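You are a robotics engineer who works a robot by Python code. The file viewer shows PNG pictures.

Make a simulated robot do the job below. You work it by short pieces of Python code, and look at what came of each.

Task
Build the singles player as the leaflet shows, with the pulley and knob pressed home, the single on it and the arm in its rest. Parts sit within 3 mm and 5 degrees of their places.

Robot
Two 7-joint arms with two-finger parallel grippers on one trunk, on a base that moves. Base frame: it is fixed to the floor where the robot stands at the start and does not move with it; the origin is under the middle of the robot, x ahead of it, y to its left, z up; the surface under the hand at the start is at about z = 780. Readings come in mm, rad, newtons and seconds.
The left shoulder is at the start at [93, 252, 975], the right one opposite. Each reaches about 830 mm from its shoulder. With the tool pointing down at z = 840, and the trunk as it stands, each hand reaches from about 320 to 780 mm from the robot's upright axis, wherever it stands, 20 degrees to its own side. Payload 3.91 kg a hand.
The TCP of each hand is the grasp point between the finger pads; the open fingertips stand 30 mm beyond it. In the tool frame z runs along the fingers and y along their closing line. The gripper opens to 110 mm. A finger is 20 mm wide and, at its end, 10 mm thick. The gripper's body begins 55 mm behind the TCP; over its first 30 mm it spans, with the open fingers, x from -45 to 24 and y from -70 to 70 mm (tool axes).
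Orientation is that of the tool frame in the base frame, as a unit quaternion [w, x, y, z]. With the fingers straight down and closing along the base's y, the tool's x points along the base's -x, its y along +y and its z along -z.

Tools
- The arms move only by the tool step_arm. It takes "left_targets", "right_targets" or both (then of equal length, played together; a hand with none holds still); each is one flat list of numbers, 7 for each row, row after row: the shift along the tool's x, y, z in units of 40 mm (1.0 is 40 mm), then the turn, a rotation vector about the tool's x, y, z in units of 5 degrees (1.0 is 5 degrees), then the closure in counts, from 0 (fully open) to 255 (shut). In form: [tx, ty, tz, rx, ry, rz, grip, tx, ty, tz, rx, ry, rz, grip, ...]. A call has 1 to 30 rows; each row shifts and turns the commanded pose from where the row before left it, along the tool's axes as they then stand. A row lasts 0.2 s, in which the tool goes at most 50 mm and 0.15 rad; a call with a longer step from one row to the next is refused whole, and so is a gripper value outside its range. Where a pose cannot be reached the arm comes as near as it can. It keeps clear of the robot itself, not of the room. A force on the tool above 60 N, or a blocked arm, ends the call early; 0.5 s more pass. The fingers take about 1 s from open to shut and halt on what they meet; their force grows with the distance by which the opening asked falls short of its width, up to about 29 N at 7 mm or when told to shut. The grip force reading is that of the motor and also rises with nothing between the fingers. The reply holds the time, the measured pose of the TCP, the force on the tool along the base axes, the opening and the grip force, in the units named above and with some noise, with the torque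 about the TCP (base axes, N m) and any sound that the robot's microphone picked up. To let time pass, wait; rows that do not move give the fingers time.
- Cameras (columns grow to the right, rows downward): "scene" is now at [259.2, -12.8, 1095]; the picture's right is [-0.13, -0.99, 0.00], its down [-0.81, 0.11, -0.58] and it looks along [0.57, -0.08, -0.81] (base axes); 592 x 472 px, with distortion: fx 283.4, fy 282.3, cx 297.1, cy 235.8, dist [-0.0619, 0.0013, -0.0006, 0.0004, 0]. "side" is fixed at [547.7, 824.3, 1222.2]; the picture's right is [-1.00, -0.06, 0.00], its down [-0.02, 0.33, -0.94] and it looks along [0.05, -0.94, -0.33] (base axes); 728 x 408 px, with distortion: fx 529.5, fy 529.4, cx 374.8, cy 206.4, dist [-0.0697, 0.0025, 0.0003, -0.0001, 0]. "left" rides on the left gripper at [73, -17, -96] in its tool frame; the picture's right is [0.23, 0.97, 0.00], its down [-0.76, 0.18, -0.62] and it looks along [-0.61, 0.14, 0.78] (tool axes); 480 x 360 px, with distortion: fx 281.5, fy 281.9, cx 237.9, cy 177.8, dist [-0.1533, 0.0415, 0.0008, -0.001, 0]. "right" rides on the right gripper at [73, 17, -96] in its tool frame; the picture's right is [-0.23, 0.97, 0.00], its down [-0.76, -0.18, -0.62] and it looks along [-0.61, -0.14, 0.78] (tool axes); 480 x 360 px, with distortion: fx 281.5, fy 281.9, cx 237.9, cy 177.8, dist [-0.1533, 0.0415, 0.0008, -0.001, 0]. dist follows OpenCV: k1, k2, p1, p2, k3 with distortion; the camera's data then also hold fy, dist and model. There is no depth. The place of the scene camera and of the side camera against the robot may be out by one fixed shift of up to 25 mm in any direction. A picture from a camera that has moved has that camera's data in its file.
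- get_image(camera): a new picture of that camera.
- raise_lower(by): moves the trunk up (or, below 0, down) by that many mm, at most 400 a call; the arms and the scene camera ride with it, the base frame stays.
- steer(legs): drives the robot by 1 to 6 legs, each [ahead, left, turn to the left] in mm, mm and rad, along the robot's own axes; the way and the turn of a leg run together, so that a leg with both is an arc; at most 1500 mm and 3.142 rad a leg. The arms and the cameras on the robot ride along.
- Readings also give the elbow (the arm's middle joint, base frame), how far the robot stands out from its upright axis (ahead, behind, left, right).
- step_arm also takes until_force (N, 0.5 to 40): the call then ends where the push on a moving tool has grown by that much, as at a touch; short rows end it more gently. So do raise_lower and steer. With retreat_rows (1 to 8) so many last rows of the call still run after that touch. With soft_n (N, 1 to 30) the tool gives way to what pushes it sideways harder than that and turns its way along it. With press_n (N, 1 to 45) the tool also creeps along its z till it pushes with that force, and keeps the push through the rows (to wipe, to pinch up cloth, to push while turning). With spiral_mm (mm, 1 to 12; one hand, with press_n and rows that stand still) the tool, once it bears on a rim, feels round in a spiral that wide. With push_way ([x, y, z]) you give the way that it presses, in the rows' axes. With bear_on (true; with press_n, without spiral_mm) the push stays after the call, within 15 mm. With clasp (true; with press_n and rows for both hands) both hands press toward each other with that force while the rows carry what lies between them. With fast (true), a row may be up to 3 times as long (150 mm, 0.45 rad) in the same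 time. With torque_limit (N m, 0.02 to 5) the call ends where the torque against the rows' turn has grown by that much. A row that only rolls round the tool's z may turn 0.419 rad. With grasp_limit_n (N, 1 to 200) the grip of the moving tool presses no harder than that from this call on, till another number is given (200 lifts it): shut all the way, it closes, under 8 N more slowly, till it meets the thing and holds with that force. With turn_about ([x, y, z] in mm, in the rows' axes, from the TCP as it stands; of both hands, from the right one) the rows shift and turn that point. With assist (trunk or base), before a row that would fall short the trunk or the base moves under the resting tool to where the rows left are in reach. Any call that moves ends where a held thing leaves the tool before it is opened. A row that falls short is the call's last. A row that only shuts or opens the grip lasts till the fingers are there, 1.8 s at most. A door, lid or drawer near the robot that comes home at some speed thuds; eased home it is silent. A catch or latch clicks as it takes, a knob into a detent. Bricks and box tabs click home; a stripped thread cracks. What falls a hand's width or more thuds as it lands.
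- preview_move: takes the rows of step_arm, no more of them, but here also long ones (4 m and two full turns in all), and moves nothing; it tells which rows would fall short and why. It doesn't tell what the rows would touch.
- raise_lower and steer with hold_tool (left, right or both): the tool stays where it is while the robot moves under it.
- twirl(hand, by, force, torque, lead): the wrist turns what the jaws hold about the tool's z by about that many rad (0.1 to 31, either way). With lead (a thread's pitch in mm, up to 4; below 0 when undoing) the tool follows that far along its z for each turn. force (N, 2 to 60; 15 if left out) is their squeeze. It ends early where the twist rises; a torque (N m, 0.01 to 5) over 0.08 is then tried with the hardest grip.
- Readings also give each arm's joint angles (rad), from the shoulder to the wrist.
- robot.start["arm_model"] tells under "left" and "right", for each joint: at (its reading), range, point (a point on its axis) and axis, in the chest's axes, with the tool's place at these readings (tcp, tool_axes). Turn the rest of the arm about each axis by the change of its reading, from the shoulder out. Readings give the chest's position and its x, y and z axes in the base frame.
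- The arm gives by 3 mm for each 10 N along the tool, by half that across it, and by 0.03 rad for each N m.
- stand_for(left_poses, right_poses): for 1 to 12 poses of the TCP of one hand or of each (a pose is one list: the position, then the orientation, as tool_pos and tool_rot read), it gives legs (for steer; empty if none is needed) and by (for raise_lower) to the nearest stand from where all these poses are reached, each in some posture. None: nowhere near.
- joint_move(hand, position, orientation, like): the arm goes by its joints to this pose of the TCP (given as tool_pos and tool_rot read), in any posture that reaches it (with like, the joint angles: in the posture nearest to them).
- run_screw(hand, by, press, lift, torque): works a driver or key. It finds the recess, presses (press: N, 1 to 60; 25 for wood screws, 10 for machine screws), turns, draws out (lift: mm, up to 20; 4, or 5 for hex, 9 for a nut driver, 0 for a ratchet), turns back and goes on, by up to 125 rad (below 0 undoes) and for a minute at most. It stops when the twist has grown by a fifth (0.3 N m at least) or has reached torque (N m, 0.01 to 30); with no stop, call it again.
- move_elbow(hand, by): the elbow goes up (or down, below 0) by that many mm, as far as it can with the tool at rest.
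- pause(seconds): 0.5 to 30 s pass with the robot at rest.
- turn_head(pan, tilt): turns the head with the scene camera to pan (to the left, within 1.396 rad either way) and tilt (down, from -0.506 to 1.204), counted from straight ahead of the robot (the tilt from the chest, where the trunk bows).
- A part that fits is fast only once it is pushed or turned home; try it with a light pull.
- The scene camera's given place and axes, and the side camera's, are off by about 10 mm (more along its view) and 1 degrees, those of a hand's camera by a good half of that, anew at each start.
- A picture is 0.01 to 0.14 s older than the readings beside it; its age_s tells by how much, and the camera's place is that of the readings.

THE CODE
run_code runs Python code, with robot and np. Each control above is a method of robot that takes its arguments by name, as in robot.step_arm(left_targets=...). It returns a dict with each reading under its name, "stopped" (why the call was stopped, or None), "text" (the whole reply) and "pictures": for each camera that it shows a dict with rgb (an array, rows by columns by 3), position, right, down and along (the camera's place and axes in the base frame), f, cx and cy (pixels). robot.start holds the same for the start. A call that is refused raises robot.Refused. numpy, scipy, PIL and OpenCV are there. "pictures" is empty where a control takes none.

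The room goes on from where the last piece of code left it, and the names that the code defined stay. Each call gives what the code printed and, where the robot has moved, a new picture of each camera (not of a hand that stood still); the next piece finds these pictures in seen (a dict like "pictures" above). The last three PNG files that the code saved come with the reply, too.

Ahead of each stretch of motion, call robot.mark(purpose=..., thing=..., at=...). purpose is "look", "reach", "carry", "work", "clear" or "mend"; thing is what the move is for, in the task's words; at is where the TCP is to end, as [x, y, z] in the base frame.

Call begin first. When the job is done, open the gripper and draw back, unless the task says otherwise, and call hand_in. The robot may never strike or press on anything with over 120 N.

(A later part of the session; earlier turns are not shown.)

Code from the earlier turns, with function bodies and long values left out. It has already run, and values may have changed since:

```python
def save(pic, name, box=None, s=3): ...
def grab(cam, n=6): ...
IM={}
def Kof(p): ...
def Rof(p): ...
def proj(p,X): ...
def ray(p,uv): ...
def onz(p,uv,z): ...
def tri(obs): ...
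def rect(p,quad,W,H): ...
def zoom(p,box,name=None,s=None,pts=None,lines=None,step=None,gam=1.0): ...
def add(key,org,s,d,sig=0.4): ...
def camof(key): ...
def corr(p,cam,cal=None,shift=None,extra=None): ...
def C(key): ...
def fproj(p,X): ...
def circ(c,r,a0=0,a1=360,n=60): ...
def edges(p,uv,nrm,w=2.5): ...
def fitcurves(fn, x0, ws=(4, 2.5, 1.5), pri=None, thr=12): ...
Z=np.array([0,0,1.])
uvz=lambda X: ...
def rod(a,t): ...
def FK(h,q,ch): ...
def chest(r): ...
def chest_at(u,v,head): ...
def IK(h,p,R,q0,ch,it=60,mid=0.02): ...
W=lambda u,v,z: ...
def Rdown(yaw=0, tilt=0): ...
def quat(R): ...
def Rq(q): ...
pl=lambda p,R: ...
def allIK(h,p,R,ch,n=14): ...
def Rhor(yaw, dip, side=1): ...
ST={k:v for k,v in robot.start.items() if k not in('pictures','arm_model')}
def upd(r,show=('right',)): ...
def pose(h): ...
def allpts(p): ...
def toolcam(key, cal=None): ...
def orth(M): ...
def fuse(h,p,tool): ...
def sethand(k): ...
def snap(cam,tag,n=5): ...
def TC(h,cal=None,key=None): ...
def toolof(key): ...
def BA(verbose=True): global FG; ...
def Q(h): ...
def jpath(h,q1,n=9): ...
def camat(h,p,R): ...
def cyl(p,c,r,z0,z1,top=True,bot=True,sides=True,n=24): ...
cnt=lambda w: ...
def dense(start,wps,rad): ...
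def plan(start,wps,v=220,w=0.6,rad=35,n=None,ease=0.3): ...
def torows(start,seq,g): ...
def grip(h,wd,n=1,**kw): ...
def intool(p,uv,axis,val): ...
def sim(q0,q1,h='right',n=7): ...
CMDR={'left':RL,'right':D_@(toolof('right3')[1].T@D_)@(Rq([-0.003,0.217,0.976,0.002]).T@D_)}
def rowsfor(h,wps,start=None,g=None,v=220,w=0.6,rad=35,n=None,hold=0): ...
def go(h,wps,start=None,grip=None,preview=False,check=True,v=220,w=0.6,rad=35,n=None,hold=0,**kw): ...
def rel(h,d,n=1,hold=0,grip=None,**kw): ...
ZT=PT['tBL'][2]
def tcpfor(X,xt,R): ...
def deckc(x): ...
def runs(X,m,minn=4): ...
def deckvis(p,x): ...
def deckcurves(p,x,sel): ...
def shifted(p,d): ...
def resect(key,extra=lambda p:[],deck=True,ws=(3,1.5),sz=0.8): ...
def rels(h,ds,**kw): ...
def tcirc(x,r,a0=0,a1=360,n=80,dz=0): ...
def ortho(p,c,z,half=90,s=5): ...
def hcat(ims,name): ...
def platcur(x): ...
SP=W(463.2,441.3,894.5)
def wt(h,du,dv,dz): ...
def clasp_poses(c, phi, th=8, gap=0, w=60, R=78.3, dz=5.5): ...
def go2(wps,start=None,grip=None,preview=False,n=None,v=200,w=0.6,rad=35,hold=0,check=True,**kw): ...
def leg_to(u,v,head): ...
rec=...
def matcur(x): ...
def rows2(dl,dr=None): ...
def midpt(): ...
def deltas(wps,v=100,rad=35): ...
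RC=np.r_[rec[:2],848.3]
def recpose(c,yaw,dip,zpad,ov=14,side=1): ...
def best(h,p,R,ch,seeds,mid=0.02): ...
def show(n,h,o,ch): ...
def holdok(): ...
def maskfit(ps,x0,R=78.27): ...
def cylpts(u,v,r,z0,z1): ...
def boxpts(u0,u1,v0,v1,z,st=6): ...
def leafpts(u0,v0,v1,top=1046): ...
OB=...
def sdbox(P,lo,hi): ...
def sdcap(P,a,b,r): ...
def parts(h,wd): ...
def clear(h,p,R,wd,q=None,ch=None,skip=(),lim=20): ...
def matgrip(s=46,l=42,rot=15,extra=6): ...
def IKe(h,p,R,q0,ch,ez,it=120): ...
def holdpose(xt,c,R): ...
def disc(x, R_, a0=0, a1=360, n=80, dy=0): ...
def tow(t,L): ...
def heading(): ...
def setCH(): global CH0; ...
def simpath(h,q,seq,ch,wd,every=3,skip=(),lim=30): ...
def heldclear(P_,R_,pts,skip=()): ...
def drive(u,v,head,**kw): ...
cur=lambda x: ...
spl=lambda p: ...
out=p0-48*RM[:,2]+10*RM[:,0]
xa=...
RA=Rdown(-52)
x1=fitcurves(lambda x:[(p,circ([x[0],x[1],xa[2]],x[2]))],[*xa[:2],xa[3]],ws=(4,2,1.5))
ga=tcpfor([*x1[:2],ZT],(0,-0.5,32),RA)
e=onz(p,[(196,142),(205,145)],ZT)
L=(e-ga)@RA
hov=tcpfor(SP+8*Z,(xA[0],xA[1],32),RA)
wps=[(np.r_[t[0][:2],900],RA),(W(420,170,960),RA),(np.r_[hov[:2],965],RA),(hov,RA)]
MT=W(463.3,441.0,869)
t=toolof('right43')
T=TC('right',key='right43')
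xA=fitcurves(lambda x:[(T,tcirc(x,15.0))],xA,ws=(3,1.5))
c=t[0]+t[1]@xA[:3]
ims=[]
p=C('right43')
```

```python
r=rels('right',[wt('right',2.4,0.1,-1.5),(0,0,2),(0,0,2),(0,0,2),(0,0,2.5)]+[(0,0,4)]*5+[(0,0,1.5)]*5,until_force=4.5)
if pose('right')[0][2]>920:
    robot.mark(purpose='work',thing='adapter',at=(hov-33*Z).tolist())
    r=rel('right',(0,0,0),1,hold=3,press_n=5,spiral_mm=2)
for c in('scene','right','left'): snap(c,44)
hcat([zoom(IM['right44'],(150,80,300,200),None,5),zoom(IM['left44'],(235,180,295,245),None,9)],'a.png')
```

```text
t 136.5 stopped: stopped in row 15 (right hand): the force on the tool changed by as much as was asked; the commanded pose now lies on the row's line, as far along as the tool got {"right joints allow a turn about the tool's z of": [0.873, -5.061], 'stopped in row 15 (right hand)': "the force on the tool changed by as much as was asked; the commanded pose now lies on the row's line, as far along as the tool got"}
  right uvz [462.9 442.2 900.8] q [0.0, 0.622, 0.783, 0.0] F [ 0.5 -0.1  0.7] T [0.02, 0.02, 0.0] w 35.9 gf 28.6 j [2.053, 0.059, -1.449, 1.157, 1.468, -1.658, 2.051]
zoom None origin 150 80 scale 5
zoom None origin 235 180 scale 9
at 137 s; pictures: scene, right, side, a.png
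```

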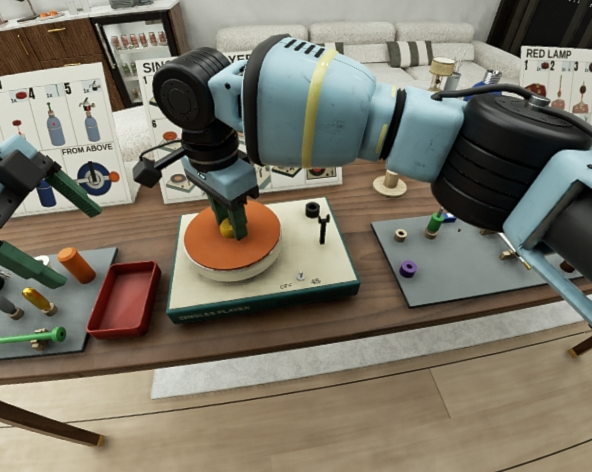

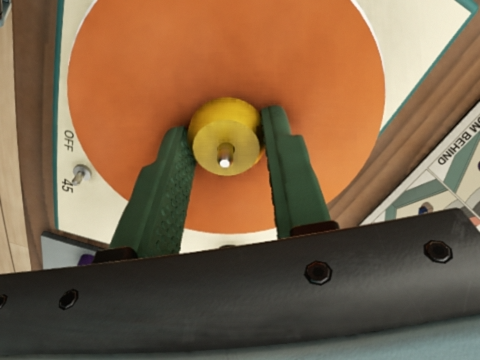

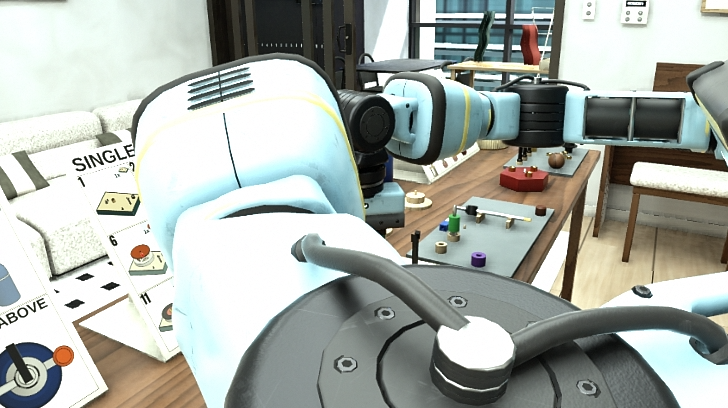

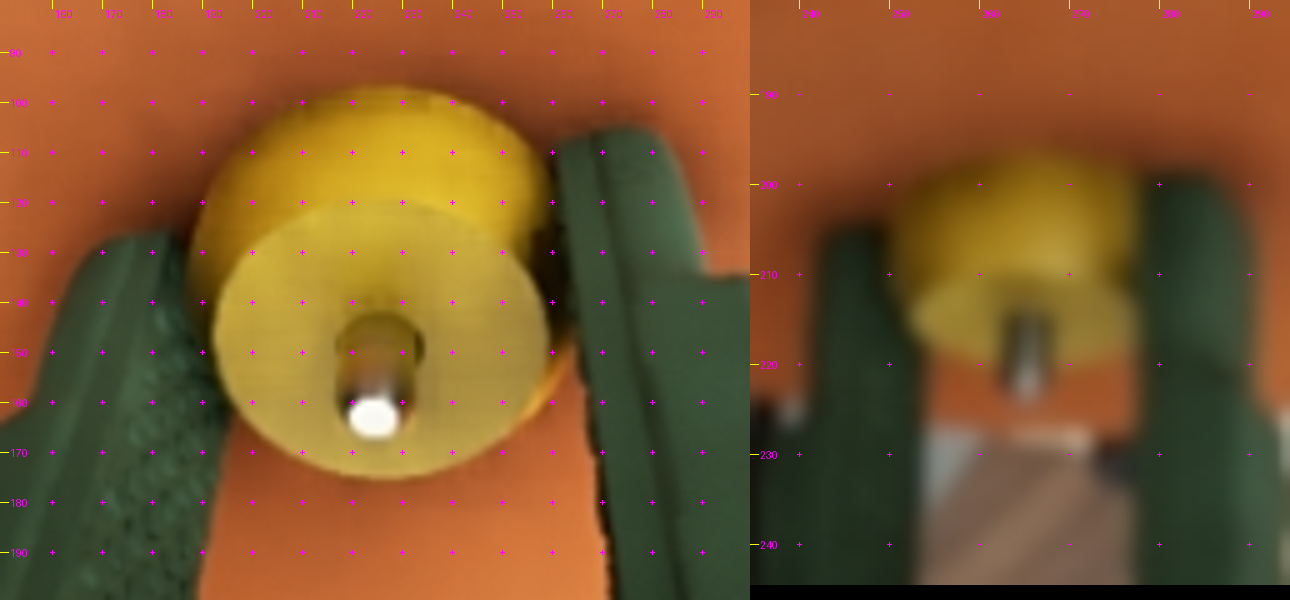

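```python
OB.pop('adap'); OB['spindle']=np.r_[cylpts(463.2,441.3,3.5,864,895),cylpts(463.2,441.3,18,869,885)]
gR=recpose(RC,4,8,848.0,ov=17); gR=(gR[0]-8*np.sin(np.radians(8))*Z,gR[1]); print(uvz(gR[0]))
p0=toolof('right44')[0]; preR=(gR[0]-32*gR[1][:,2],gR[1])
wps=[(np.r_[p0[:2],972],RA),(W(560,80,975),Rhor(20,48)),(preR[0]-6*gR[1][:,2]+30*Z,gR[1])]
go('right',wps+[preR,gR],start=p0,preview=True,rad=45)
q=simpath('right',Q('right'),plan(pose('right'),wps+[preR,gR],rad=45),chest(ST),16,2,lim=45)
for ez in(880,910,940,970):
    o=IKe('right',*gR,q,chest(ST),ez); show('g','right',o,chest(ST)); print(clear('right',*gR,16,o[0],lim=45))
```

```text
[[709.2 -28.1 851.1]]
20 rows: every row is in reach
   0 [ 2.06  0.06 -1.44  1.16  1.47 -1.66  2.05] 0.0 0.34 elbow [ 310.  175. 1072.] wrist [ 463.  442. 1098.]
        [(-5.7, 'spindle', 'tip+'), (8.6, 'platter', 'tip+')]
   2 [ 2.14  0.09 -1.39  1.18  1.52 -1.73  2.06] 0.0 0.28 elbow [ 311.  165. 1100.] wrist [ 463.  429. 1153.]
        [(38.4, 'spindle', 'tip+')]
   4 [ 2.12  0.37 -1.37  1.45  1.44 -1.63  2.11] 0.0 0.38 elbow [ 303.   72. 1096.] wrist [ 457.  331. 1159.]
        []
   6 [ 2.08  0.63 -1.34  1.62  1.35 -1.49  2.08] 0.0 0.52 elbow [ 273.   -9. 1084.] wrist [ 450.  235. 1151.]
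        []
   8 [ 2.02  0.85 -1.29  1.69  1.29 -1.31  2.02] 0.0 0.69 elbow [ 230.  -71. 1072.] wrist [ 444.  141. 1138.]
        []
   10 [ 1.93  1.03 -1.24  1.67  1.26 -1.08  1.92] 0.0 0.84 elbow [ 186. -113. 1060.] wrist [ 441.   52. 1115.]
        []
   12 [ 1.81  1.09 -1.23  1.61  1.09 -0.76  1.98] 0.0 0.91 elbow [ 167. -125. 1041.] wrist [ 445.    9. 1060.]
        []
   14 [ 1.66  1.06 -1.19  1.47  0.77 -0.45  2.19] 0.0 0.81 elbow [ 166. -119. 1013.] wrist [457. -17. 995.]
        []
   16 [ 1.4   0.89 -0.88  1.22  0.27 -0.2   2.45] 0.0 0.55 elbow [176. -86. 952.] wrist [479. -40. 922.]
        [(33.0, 'record', 'tip-')]
   18 [ 1.44  0.7  -0.85  0.87  0.17 -0.01  2.44] 0.0 0.56 elbow [211. -39. 935.] wrist [514. -42. 878.]
        [(7.0, 'record', 'tip+'), (15.8, 'tonearm', 'wrist'), (18.9, 'matstand', 'body')]
   19 [ 1.48  0.68 -0.88  0.81  0.18  0.02  2.44] 0.0 0.56 elbow [219. -31. 939.] wrist [522. -41. 877.]
        [(5.8, 'record', 'tip+'), (14.9, 'tonearm', 'wrist'), (18.9, 'matstand', 'body')]
   g [ 1.47  0.67 -0.85  0.81 -0.41  0.02  3.  ] 0.0 0.0 elbow [219. -30. 936.] wrist [522. -41. 878.]
[(5.8, 'record', 'tip+'), (14.9, 'tonearm', 'wrist'), (18.9, 'matstand', 'body'), (22.8, 'table', 'body'), (28.8, 'platstand', 'cam'), (29.6, 'cart', 'wrist'), (37.9, 'tray', 'wrist'), (39.1, 'recstand', 'tip+'), (43.6, 'table', 'fin-')]
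   g [ 1.47  0.67 -0.85  0.81 -0.41  0.02  3.  ] 0.0 0.0 elbow [219. -30. 936.] wrist [522. -41. 878.]
[(5.8, 'record', 'tip+'), (14.9, 'tonearm', 'wrist'), (18.9, 'matstand', 'body'), (22.8, 'table', 'body'), (28.8, 'platstand', 'cam'), (29.6, 'cart', 'wrist'), (37.9, 'tray', 'wrist'), (39.1, 'recstand', 'tip+'), (43.6, 'table', 'fin-')]
   g [ 1.48  0.68 -0.88  0.81  0.25  0.02  2.37] 0.0 0.63 elbow [219. -32. 939.] wrist [522. -41. 877.]
[(5.8, 'record', 'tip+'), (14.9, 'tonearm', 'wrist'), (18.9, 'matstand', 'body'), (22.8, 'table', 'body'), (28.8, 'platstand', 'cam'), (29.6, 'cart', 'wrist'), (37.9, 'tray', 'wrist'), (39.1, 'recstand', 'tip+'), (43.6, 'table', 'fin-')]
   g [ 1.63  0.74 -1.3   0.81  1.6   0.15  1.34] 0.0 0.77 elbow [227. -43. 970.] wrist [522. -41. 878.]
[(5.8, 'record', 'tip+'), (14.9, 'tonearm', 'wrist'), (18.9, 'matstand', 'body'), (22.8, 'table', 'body'), (28.8, 'platstand', 'cam'), (29.6, 'cart', 'wrist'), (37.9, 'tray', 'wrist'), (39.1, 'recstand', 'tip+'), (43.6, 'table', 'fin-')]
at 137 s; pictures: scene, side
```

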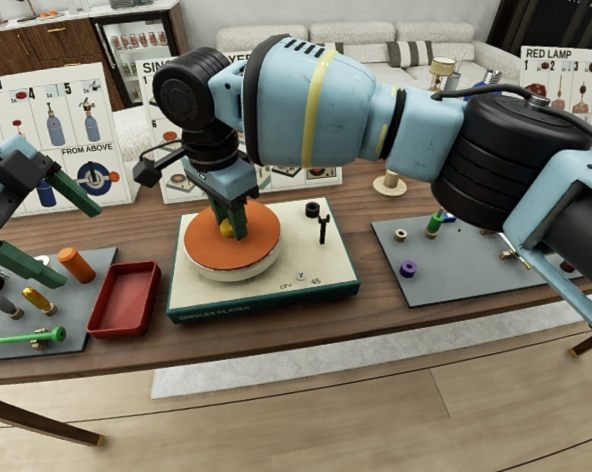

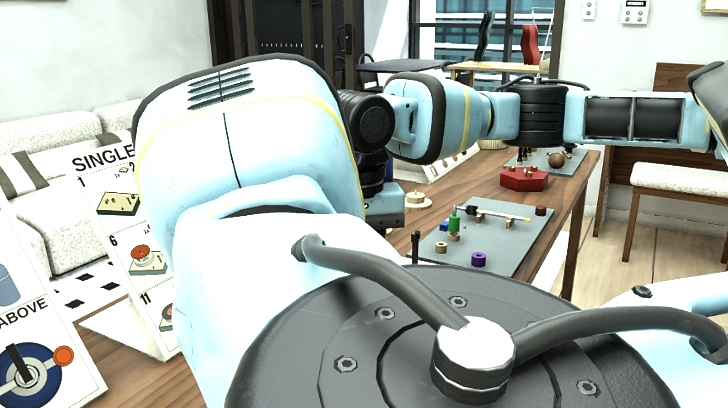

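```python
gR=recpose(RC,-2,8,847.0,ov=17); preR=(gR[0]-30*gR[1][:,2],gR[1]); print(uvz(gR[0]))
wps=[(np.r_[p0[:2],972],RA),(W(560,80,975),Rhor(17,48)),(preR[0]-3*gR[1][:,2]+22*Z,gR[1])]
q=Q('right'); worst=[]
for i,(p_,R_) in enumerate(plan(pose('right'),wps+[preR,gR],rad=45,v=100)):
    q=IK('right',p_,R_,q,chest(ST),it=15,mid=0)[0]
    if i>6: worst+=clear('right',p_,R_,16,q,skip=('record',),lim=25)
print(sorted(worst)[:6],q.round(2)); assert min(worst)[0]>12
robot.mark(purpose='clear',thing='adapter',at=wps[0][0].tolist())
r=grip('right',52)
robot.mark(purpose='reach',thing='single',at=gR[0].tolist())
r=go('right',wps,start=p0,rad=45,grip=lambda i,n,s:52 if i<6 else 16); print(uvz(wps[-1][0]),uvz(ST['right_elbow']))
for c in('scene','right','left'): snap(c,45)
p=C('right45'); print(clear('right',*toolof('right45'),16,Q('right'),lim=50))
zoom(p,(60,0,330,260),'a.png',4,lines=[fproj(p,circ(rec[:3],87.5)),fproj(p,circ(rec[:3],19))],gam=.7,pts=allpts(p))
```

```text
[[709.  -17.6 851.2]]
[(17.6, 'tonearm', 'fore'), (18.7, 'tonearm', 'fore'), (19.2, 'tonearm', 'fore'), (19.8, 'tonearm', 'fore'), (21.4, 'pillar', 'wrist'), (21.5, 'platstand', 'cam')] [ 1.41  0.63 -0.74  0.9  -0.27 -0.15  2.78]
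t 137.1 stopped: None {'left_mean force': [0.2, 0.3, 0.09], 'right_mean force': [0.2, 0.03, 0.07], "right joints allow a turn about the tool's z of": [0.873, -5.061]}
  right uvz [462.9 442.3 900.8] q [0.0, 0.622, 0.783, 0.0] F [ 0.5 -0.6  0.2] T [0.01, -0.02, -0.02] w 51.8 gf 0.0 j [2.053, 0.059, -1.449, 1.159, 1.468, -1.658, 2.051]
t 141.4 stopped: None {"right joints allow a turn about the tool's z of": [3.84, -6.283]}
  right uvz [678.  -18.4 878.6] q [0.557, 0.643, 0.398, 0.344] F [-0.8 -0.7 -0.5] T [-0.02, 0.0, 0.03] w 15.4 gf 0.0 j [1.316, 0.75, -0.684, 1.178, -0.028, -0.295, 2.578]
[[676.3 -16.4 877.8]] [[182.  -55.7 919.7]]
[(17.5, 'record', 'tip-'), (32.0, 'tonearm', 'fore'), (32.3, 'pillar', 'wrist'), (46.9, 'matstand', 'body')]
zoom a.png origin 60 0 scale 4
at 141 s; pictures: scene, right, side, a.png
```

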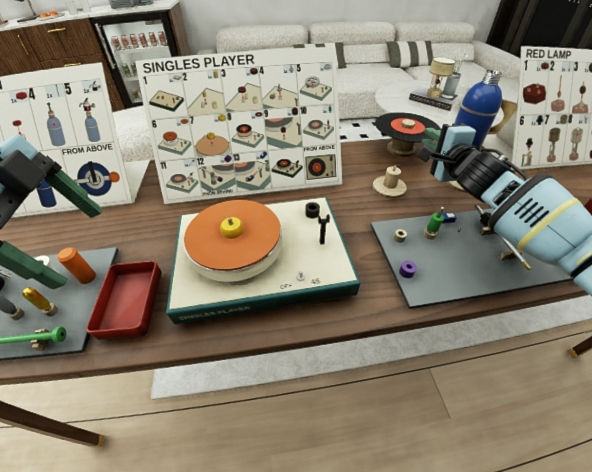

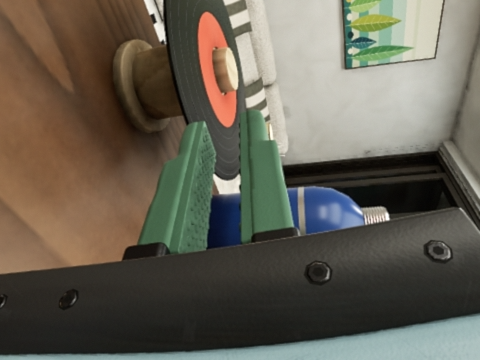

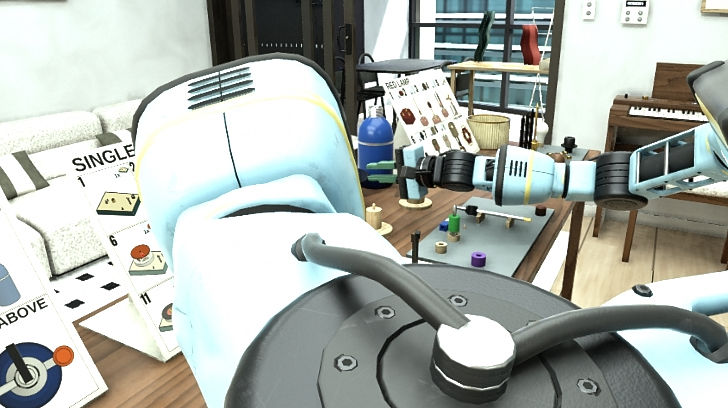

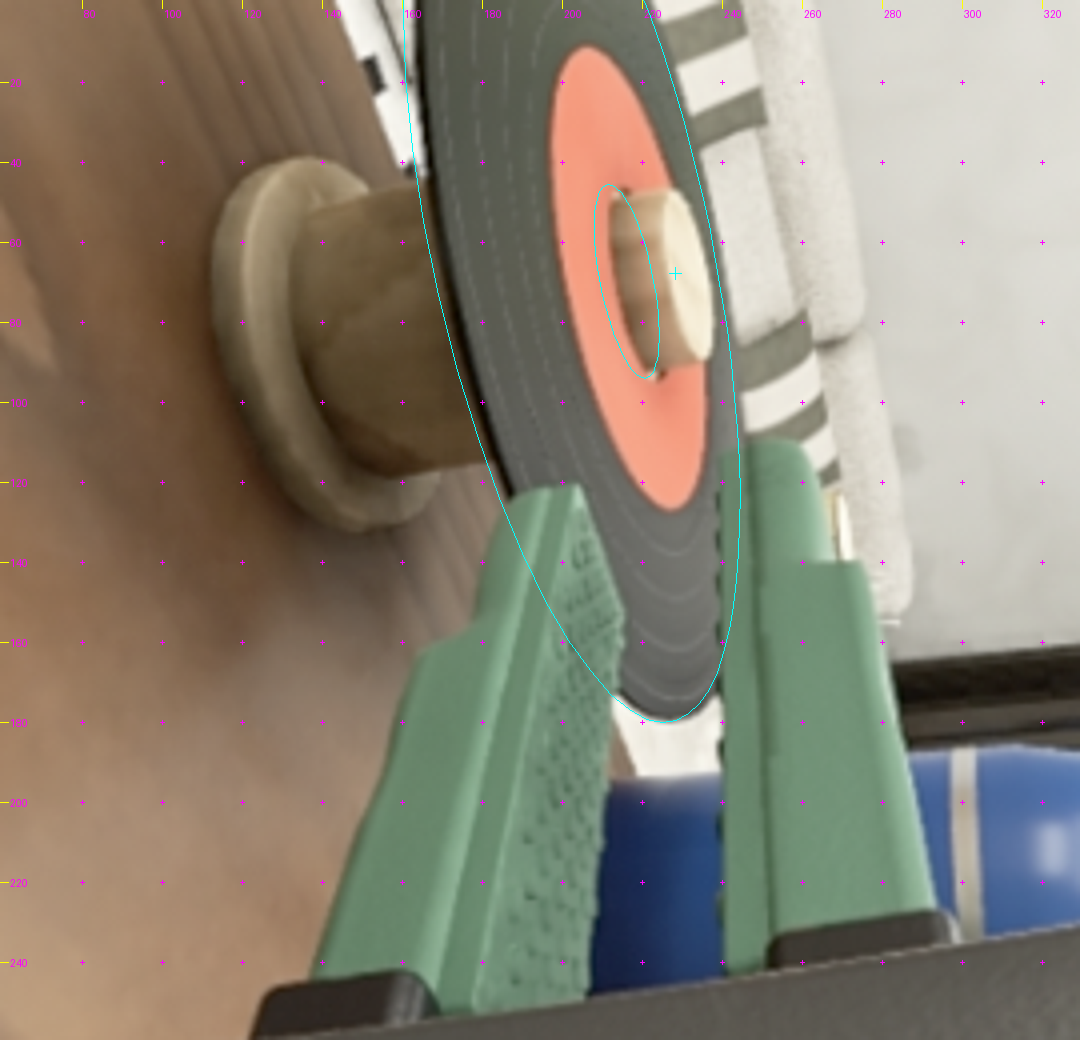

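```python
print(RC, rec if np.size(rec)<20 else type(rec), gR, preR)
print(pose('right'))
print(OB.keys())
```

```text
[ 724.41633313 -361.06148294  848.3       ] [ 724.41633313 -361.06148294  848.80433924   87.53815147   45.41331736] (array([ 635.13031387, -315.56798385,  851.17519303]), array([[ 0.4539905 ,  0.12400414,  0.88233531],
       [ 0.89100652, -0.06318327, -0.4495723 ],
       [ 0.        ,  0.99026807, -0.1391731 ]])) (array([ 608.66025457, -302.08081498,  855.35038606]), array([[ 0.4539905 ,  0.12400414,  0.88233531],
       [ 0.89100652, -0.06318327, -0.4495723 ],
       [ 0.        ,  0.99026807, -0.1391731 ]]))
(array([ 606.7, -303.2,  878.6]), array([[ 0.44676232,  0.12855569,  0.88536821],
       [ 0.89465214, -0.06310436, -0.44228428],
       [-0.00098757,  0.98969251, -0.14320528]]))
dict_keys(['bottle', 'lampleaf', 'leaf', 'sodaleaf', 'red', 'matstand', 'platstand', 'recstand', 'record', 'tray', 'pillar', 'tonearm', 'cart', 'wt', 'knob', 'holder', 'deck', 'rest', 'kshaft', 'sock', 'platter', 'spindle', 'rods', 'redtray'])
at 141 s; pictures: none, as the robot has not moved
```

```python
pr=C('right45'); ps=C('scene45')
print(pr.keys())
L=[circ([RC[0],RC[1],848.8],87.5,n=200),circ([RC[0],RC[1],848.8],45.4,n=100)]
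zoom(pr,(0,0,480,360),'a.png',s=3,lines=L)
q=fproj(ps,np.array([RC])); print(q)
```

```text
dict_keys(['position', 'right', 'down', 'along', 'f', 'cx', 'cy', 'fy', 'dist', 'model', 'age_s', 'rgb', 'r', 'st', 'tool', 'raw', 'toolraw', 'sig'])
Traceback (most recent call last):
  File "code80", line 5, in <module>
    zoom(pr,(0,0,480,360),'a.png',s=3,lines=L)
    ~~~~^^^^^^^^^^^^^^^^^^^^^^^^^^^^^^^^^^^^^^
  File "code4", line 23, in zoom
    d.line([f(u,v) for u,v in L],fill=(0,255,255),width=1)
                       ^^^
ValueError: too many values to unpack (expected 2)
at 141 s; pictures: none, as the robot has not moved
```

```python
L=[circ([RC[0],RC[1],848.8],87.5,n=200),circ([RC[0],RC[1],848.8],45.4,n=100)]
zoom(pr,(0,0,480,360),'a.png',s=3,lines=[fproj(pr,l) for l in L],gam=0.7)
q=fproj(ps,np.array([RC])); print(q)
x,y=q[0]
zoom(ps,(int(x-60),int(y-40),int(x+60),int(y+60)),'b.png',s=8,lines=[fproj(ps,l) for l in L],gam=0.7)
```

```text
zoom a.png origin 0 0 scale 3
[[407.37435924 125.30742542]]
zoom b.png origin 347 85 scale 8
at 141 s; pictures: a.png, b.png
```

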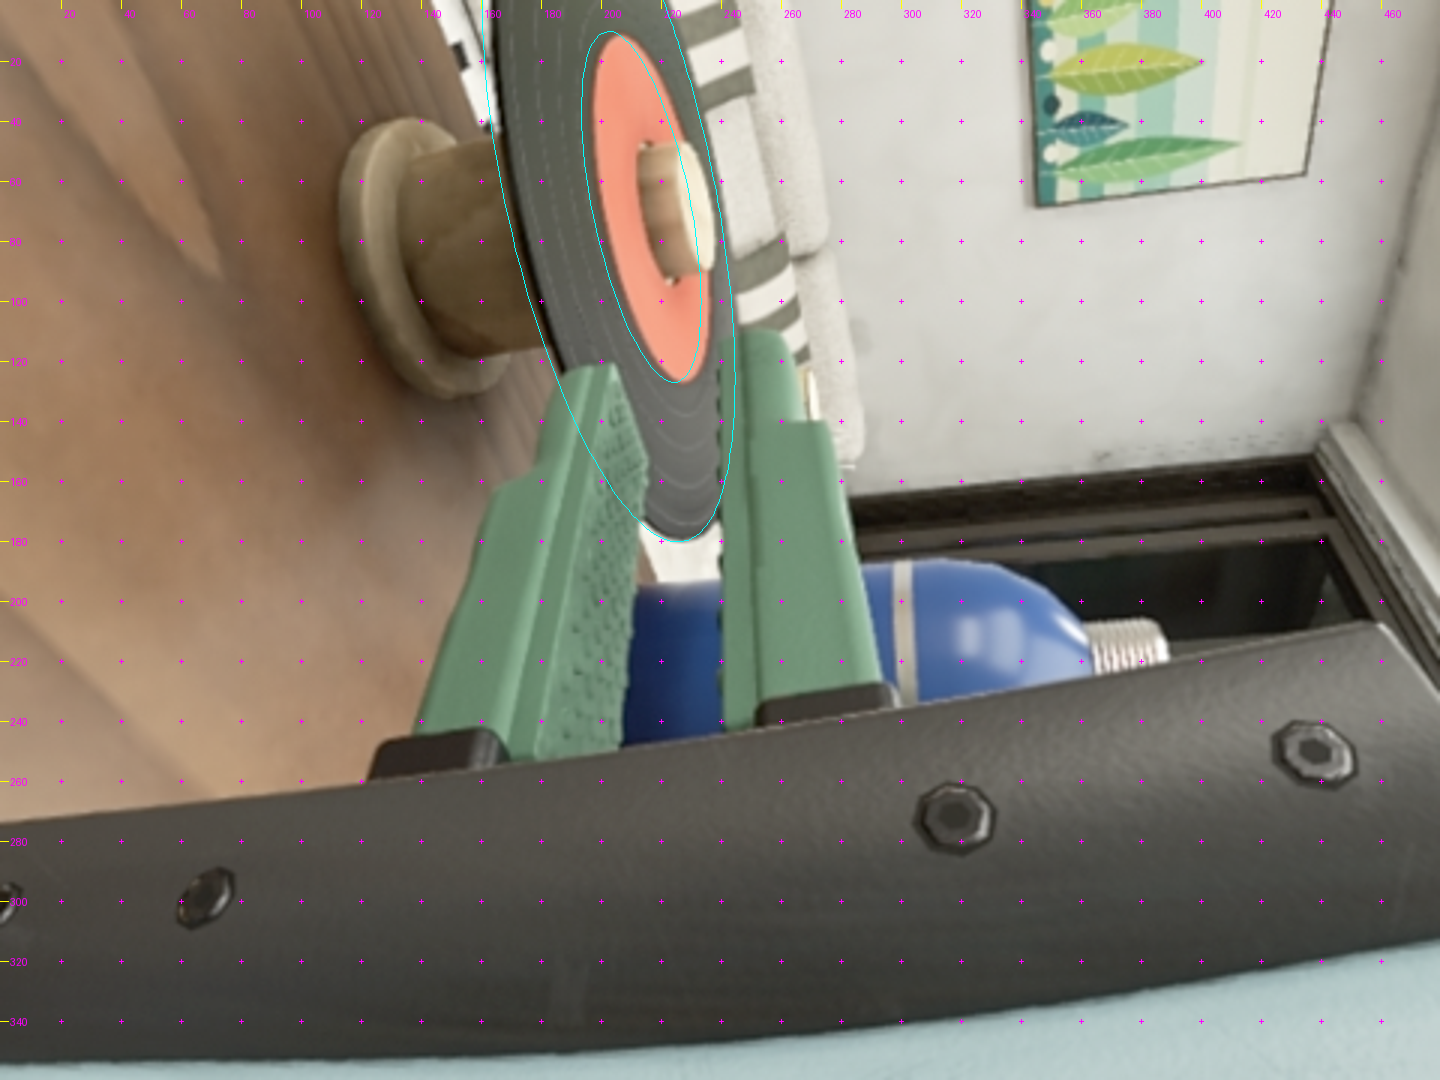

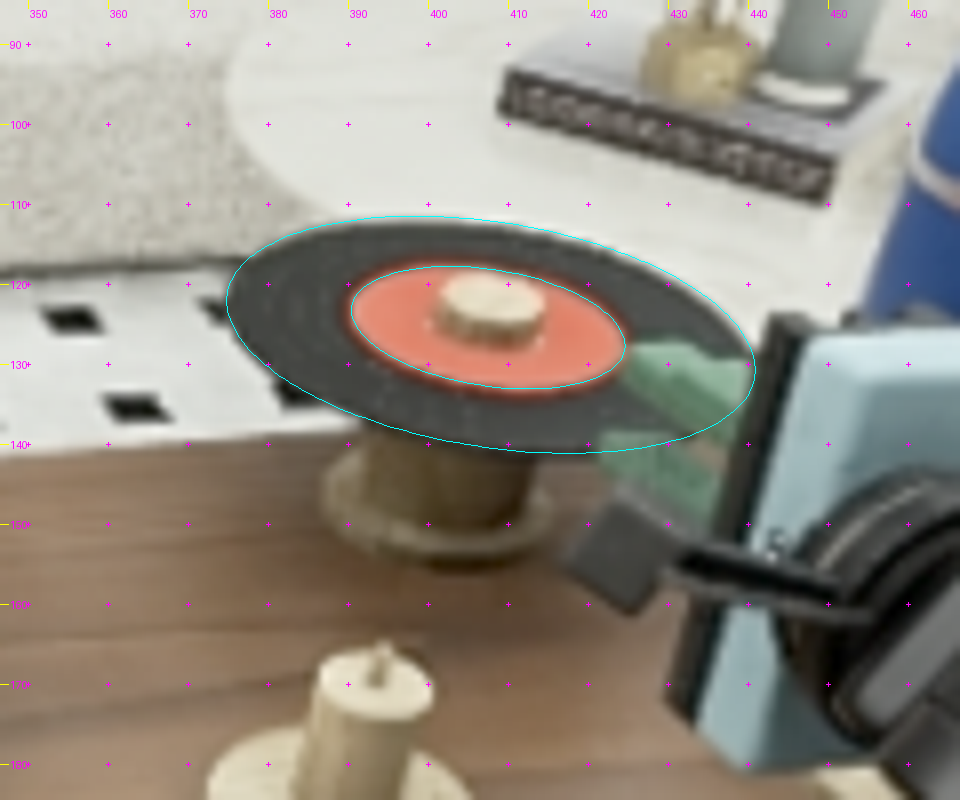

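```python
def vis(p,X,bad):
    uv=fproj(p,X); m=(uv[:,1]>3)&~bad(uv); return m
def segs(X,m,mn=5):
    out=[];cur=[]
    for x,k in zip(X,m):
        if k: cur.append(x)
        else:
            if len(cur)>=mn: out.append(np.array(cur))
            cur=[]
    if len(cur)>=mn: out.append(np.array(cur))
    return out
c0=np.array([RC[0],RC[1],851.3])
lab=circ([0,0,0],45.4,n=120); rim=circ([0,0,0],87.5,n=240)
ml=vis(pr,lab+c0,lambda uv:(uv[:,0]>222)&(uv[:,1]>42)&(uv[:,1]<96))
uvr=fproj(pr,rim+c0)
mfar=(uvr[:,1]>3)&(uvr[:,0]>215)&(uvr[:,1]<105)
mnear=(uvr[:,1]>3)&(uvr[:,0]<200)&(uvr[:,1]<118)
mend=(uvr[:,1]>170)&(uvr[:,0]>218)&(uvr[:,0]<237)
def fn(x):
    c=np.array(x[:3]); o=[(pr,s+c) for s in segs(lab,ml)+segs(rim,mfar)+segs(rim,mend)]
    o+=[(pr,s+c-[0,0,x[3]]) for s in segs(rim,mnear)]
    return o
xr_=fitcurves(fn,[*c0,2],pri=[(3,2,0.3)])
print(uvz(xr_[:3]))
zoom(pr,(140,0,280,200),'a.png',s=6,lines=[fproj(pr,l) for _,l in fn(xr_)],gam=0.7)
print(toolof('right45')[0],pose('right')[0])
```

```text
fit [ 725.92 -363.88  850.44    2.01] n 194 mad 0.1
[[811.7 -23.  850.4]]
zoom a.png origin 140 0 scale 6
[ 607.10057046 -303.2042872   879.44741467] [ 606.7 -303.2  878.6]
at 141 s; pictures: a.png
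```

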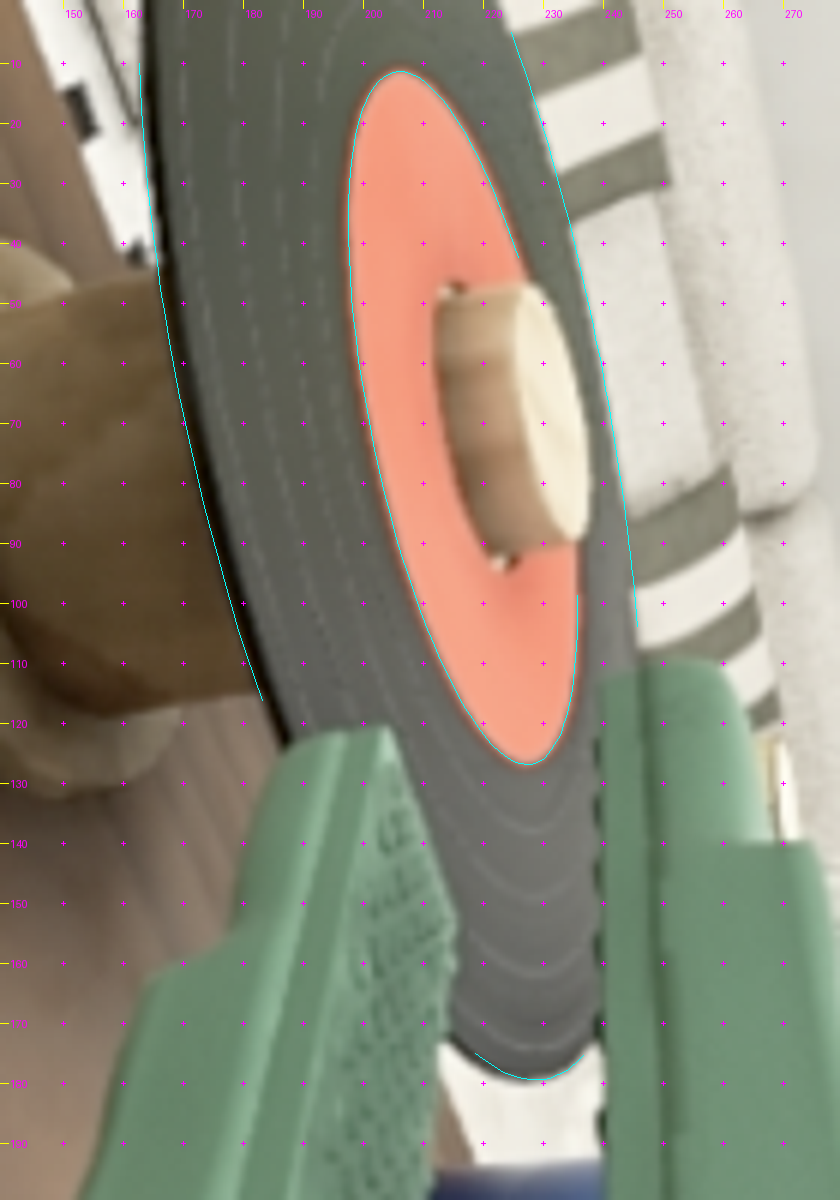

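```python
RC=W(810.5,-22.3,850.5)
gR=recpose(RC,-2,8,848.7,ov=17); preR=(gR[0]-28*gR[1][:,2],gR[1])
robot.mark(purpose='reach',thing='single',at=[float(a) for a in gR[0]])
r=go('right',[preR],start=toolof('right45')[0],v=120)
pr=snap('right',46)
print(uvz(toolof('right46')[0]),uvz(preR[0]))
c=RC
zoom(pr,(100,0,340,260),'a.png',s=4,lines=[fproj(pr,l+c) for l in (lab,rim)],gam=0.7)
```

```text
t 142.3 stopped: None {"right joints allow a turn about the tool's z of": [3.84, -6.283]}
  right uvz [682.  -16.2 857.5] q [0.558, 0.643, 0.396, 0.344] F [ 0.6  0.1 -0.5] T [0.01, 0.0, -0.01] w 15.4 gf 0.1 j [1.286, 0.693, -0.632, 1.105, -0.089, -0.241, 2.569]
[[682.3 -16.7 857.3]] [[682.6 -17.8 856.8]]
zoom a.png origin 100 0 scale 4
at 142 s; pictures: scene, right, side, a.png
```

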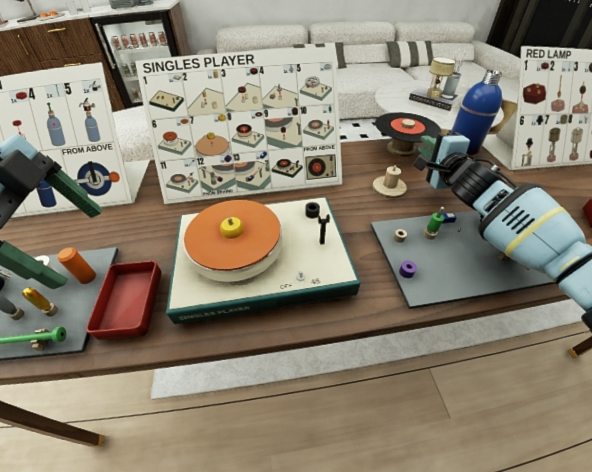

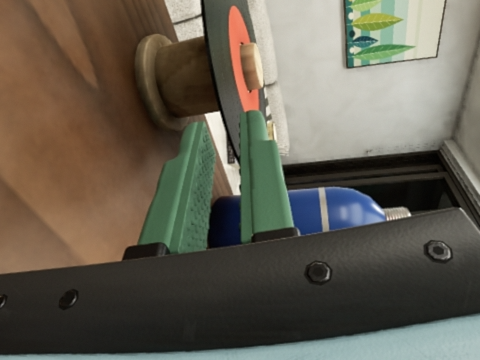

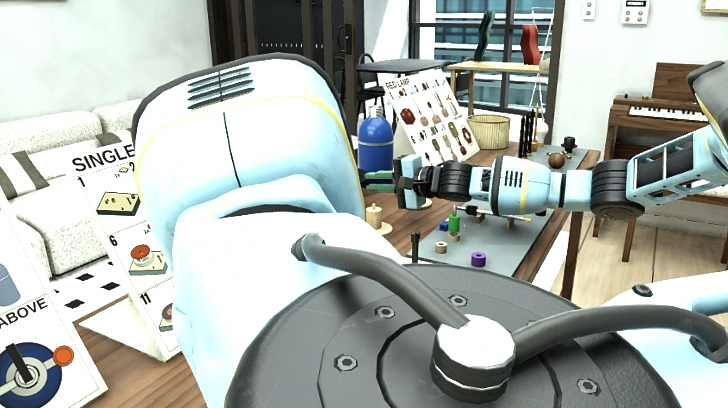

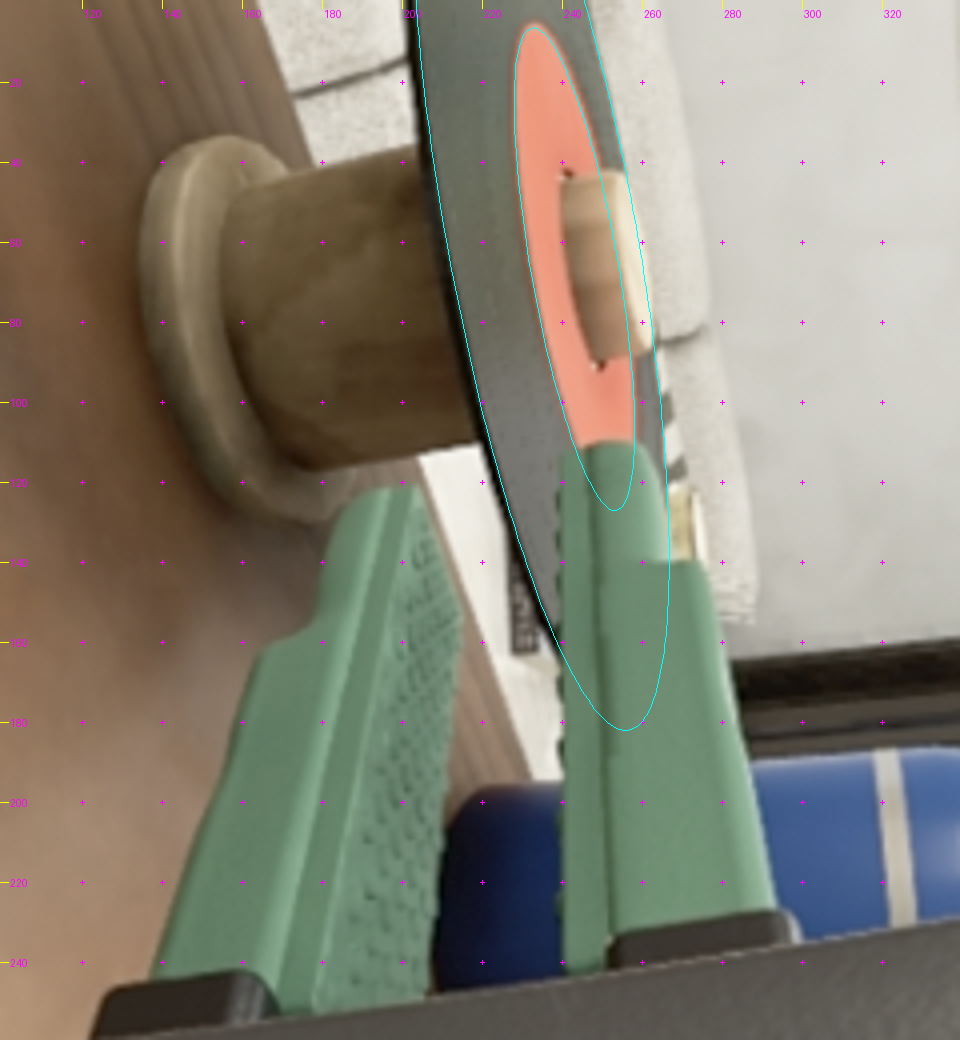

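```python
r=rel('right',(0,-0.5,28),3,until_force=4)
if r['stopped'] is None:
    grip('right',0)
    robot.mark(purpose='carry',thing='single',at=[float(a) for a in gR[0]+[0,0,60]])
    rels('right',[wt('right',0,0,d) for d in (3,6,9,12,14,10,5)])
    pr=snap('right',47); ps=snap('scene',47)
```

```text
t 143.9 stopped: None {"right joints allow a turn about the tool's z of": [3.84, -6.283]}
  right uvz [709.1 -16.8 853. ] q [0.558, 0.643, 0.396, 0.344] F [-0.   0.1  0.2] T [0.02, 0.02, -0.02] w 15.4 gf 0.1 j [1.395, 0.611, -0.67, 0.892, -0.077, -0.145, 2.532]
t 144.5 stopped: None {'left_mean force': [-0.05, -0.4, -0.03], 'right_mean force': [-0.39, 0.44, 2.36], "right joints allow a turn about the tool's z of": [3.84, -6.283]}
  right uvz [709.4 -17.4 856.9] q [0.563, 0.638, 0.394, 0.348] F [-0.1  0.5  3.4] T [-0.21, -0.51, 0.05] w 2.2 gf 28.9 j [1.386, 0.604, -0.641, 0.894, -0.099, -0.133, 2.529]
t 146.4 stopped: None {"right joints allow a turn about the tool's z of": [3.84, -6.283]}
  right uvz [709.9 -17.5 911.3] q [0.558, 0.643, 0.395, 0.344] F [-1.1 -0.4 -0.3] T [0.04, 0.01, -0.01] w 1.1 gf 28.5 j [1.497, 0.728, -0.836, 1.038, 0.07, -0.269, 2.559]
at 146 s; pictures: scene, right, side
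```

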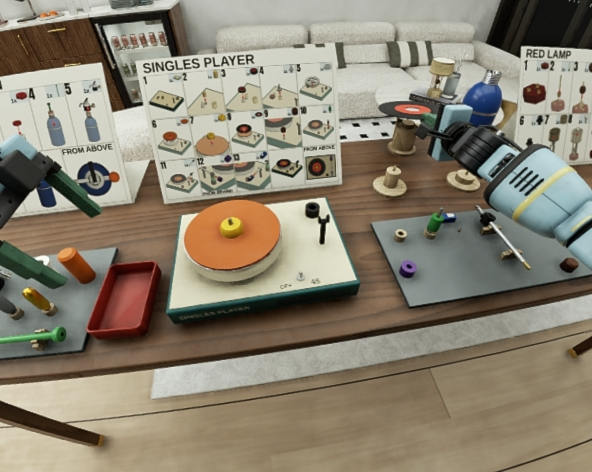

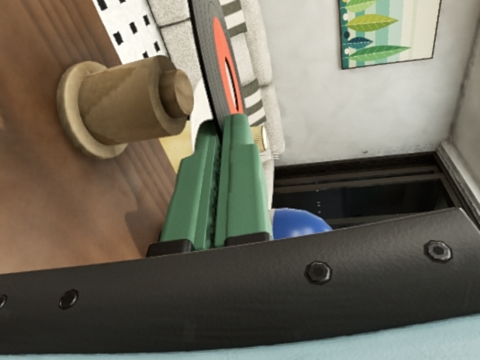

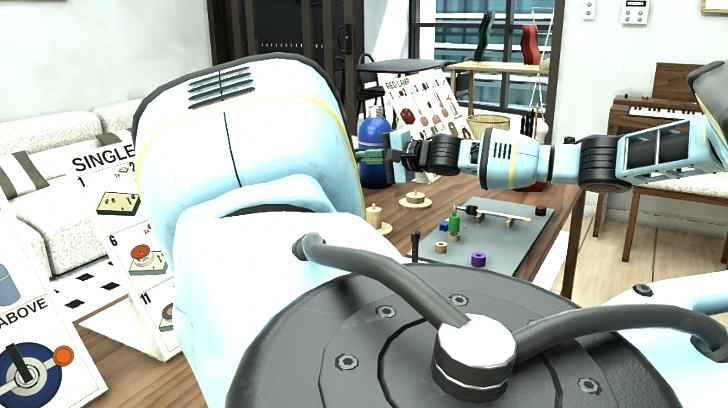

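```python
t=TC('right',key='right47'); T47=toolof('right47')
x0=[-1,0.5,100.5,0,0]
def cur(x): return [disc(x,45.4,n=120),disc(x,87.5,n=240),disc(x,19,n=60)]
zoom(t,(150,0,290,150),'a.png',s=6,lines=[fproj(t,l) for l in cur(x0)],gam=0.7)
q=fproj(ps,tow(T47,np.array([x0[:3]])))[0]
zoom(ps,(int(q[0]-50),int(q[1]-30),int(q[0]+50),int(q[1]+30)),'b.png',s=9,lines=[fproj(ps,tow(T47,l)) for l in cur(x0)],gam=0.7)
```

```text
zoom a.png origin 150 0 scale 6
zoom b.png origin 362 77 scale 9
at 146 s; pictures: a.png, b.png
```

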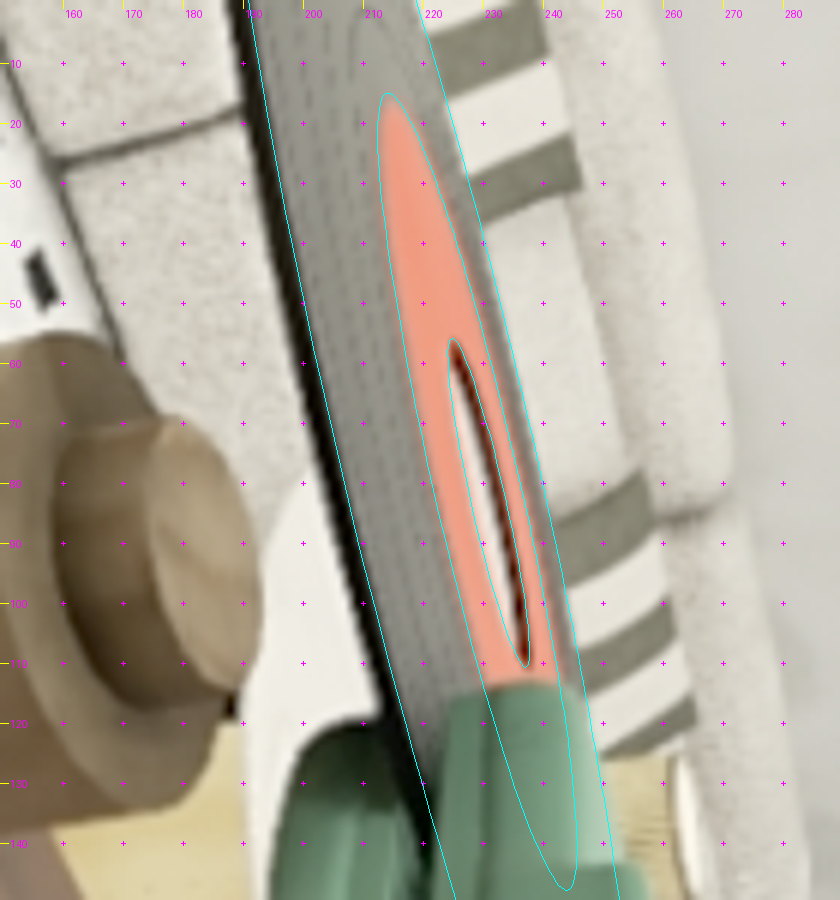

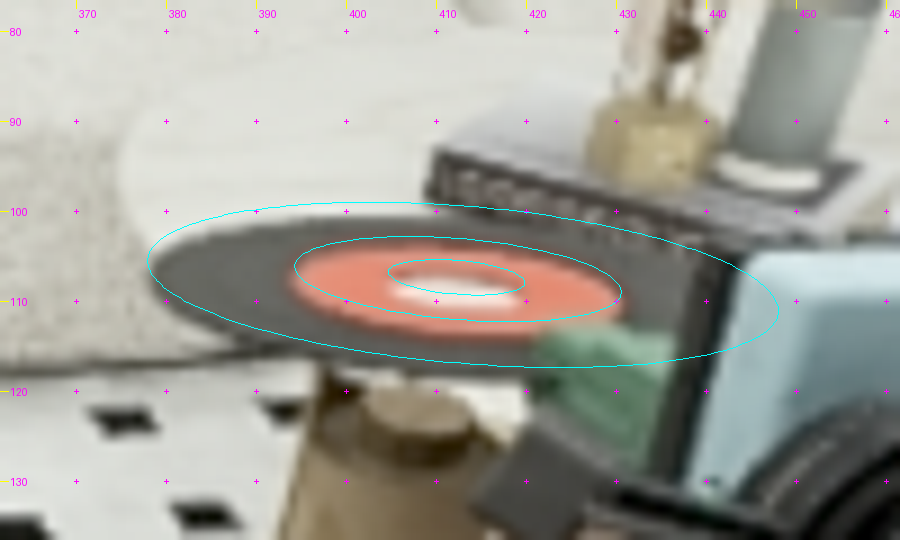

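```python
xtR=np.array([-1,0.5,100.5])
hov=holdpose(xtR,[SP[0],SP[1],912],Rhor(32,5))
print(uvz(hov[0]))
wps=[(W(640,40,990),Rhor(5,18)),(W(470,250,1005),Rhor(22,22)),(hov[0]+[0,0,50],Rhor(32,10)),hov]
seq=plan((T47[0],CMDR['right']),wps,v=160,w=0.5)
print(len(seq))
ch=chest(ST)
q=simpath('right',Q('right'),seq,ch,2,every=2,skip=('record',),lim=40)
pts=np.vstack([disc([*xtR,0,0],r_,n=60) for r_ in (87.5,60,30)])
print([heldclear(p,R,pts,skip=('record',)) for p,R in seq])
go('right',wps,start=T47[0],v=160,w=0.5,preview=True)
print(uvz(pose('left')[0]))
```

```text
[[377.7 389.1 920.3]]
22
   0 [ 1.5   0.74 -0.85  1.07  0.09 -0.29  2.56] 0.0 0.44 elbow [214. -48. 952.] wrist [520.  -9. 942.]
        []
   2 [ 1.56  0.86 -0.97  1.28  0.27 -0.43  2.52] 0.0 0.49 elbow [199. -78. 977.] wrist [497.   3. 981.]
        []
   4 [ 1.66  0.98 -1.07  1.53  0.51 -0.6   2.43] 0.0 0.57 elbow [ 184. -104. 1010.] wrist [ 464.   23. 1036.]
        []
   6 [ 1.66  1.03 -1.07  1.74  0.53 -0.72  2.46] 0.0 0.54 elbow [ 173. -114. 1015.] wrist [ 427.   57. 1054.]
        []
   8 [ 1.65  1.04 -1.07  1.92  0.51 -0.82  2.51] 0.0 0.49 elbow [ 170. -117. 1014.] wrist [ 391.   94. 1061.]
        []
   10 [ 1.65  1.02 -1.07  2.07  0.49 -0.92  2.55] 0.0 0.44 elbow [ 174. -113. 1011.] wrist [ 355.  131. 1067.]
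        []
   12 [ 1.66  0.97 -1.08  2.2   0.48 -1.04  2.59] 0.0 0.31 elbow [ 187. -101. 1006.] wrist [ 320.  169. 1073.]
        []
   14 [ 1.62  0.88 -1.11  2.31  0.35 -1.12  2.66] 0.0 0.21 elbow [202. -81. 988.] wrist [ 286.  207. 1060.]
        []
   16 [ 1.55  0.76 -1.16  2.37  0.14 -1.17  2.71] 0.0 0.14 elbow [215. -50. 957.] wrist [ 253.  246. 1033.]
        []
   18 [ 1.46  0.63 -1.25  2.38 -0.11 -1.18  2.74] 0.0 0.13 elbow [219. -14. 920.] wrist [223. 284. 998.]
        []
   20 [ 1.32  0.63 -1.3   2.32 -0.37 -1.06  2.81] 0.0 0.19 elbow [194. -14. 889.] wrist [217. 289. 944.]
        []
   21 [ 1.31  0.63 -1.3   2.31 -0.4  -1.05  2.83] 0.0 0.17 elbow [191. -15. 886.] wrist [217. 289. 937.]
        [(35.2, 'platter', 'tip-')]
[(49.0, 'recstand'), (53.6, 'recstand'), (61.9, 'recstand'), (70.9, 'recstand'), (62.0, 'leaf'), (42.3, 'leaf'), (25.3, 'leaf'), (16.3, 'leaf'), (18.0, 'leaf'), (29.5, 'leaf'), (47.6, 'leaf'), (66.4, 'leaf'), (85.0, 'leaf'), (90.0, 'platter'), (79.5, 'platter'), (68.8, 'spindle'), (63.3, 'spindle'), (60.6, 'spindle'), (53.8, 'spindle'), (40.2, 'spindle'), (30.8, 'spindle'), (27.1, 'spindle')]
22 rows: every row is in reach
[[400.  638.3 967.1]]
at 146 s; pictures: scene, side
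```

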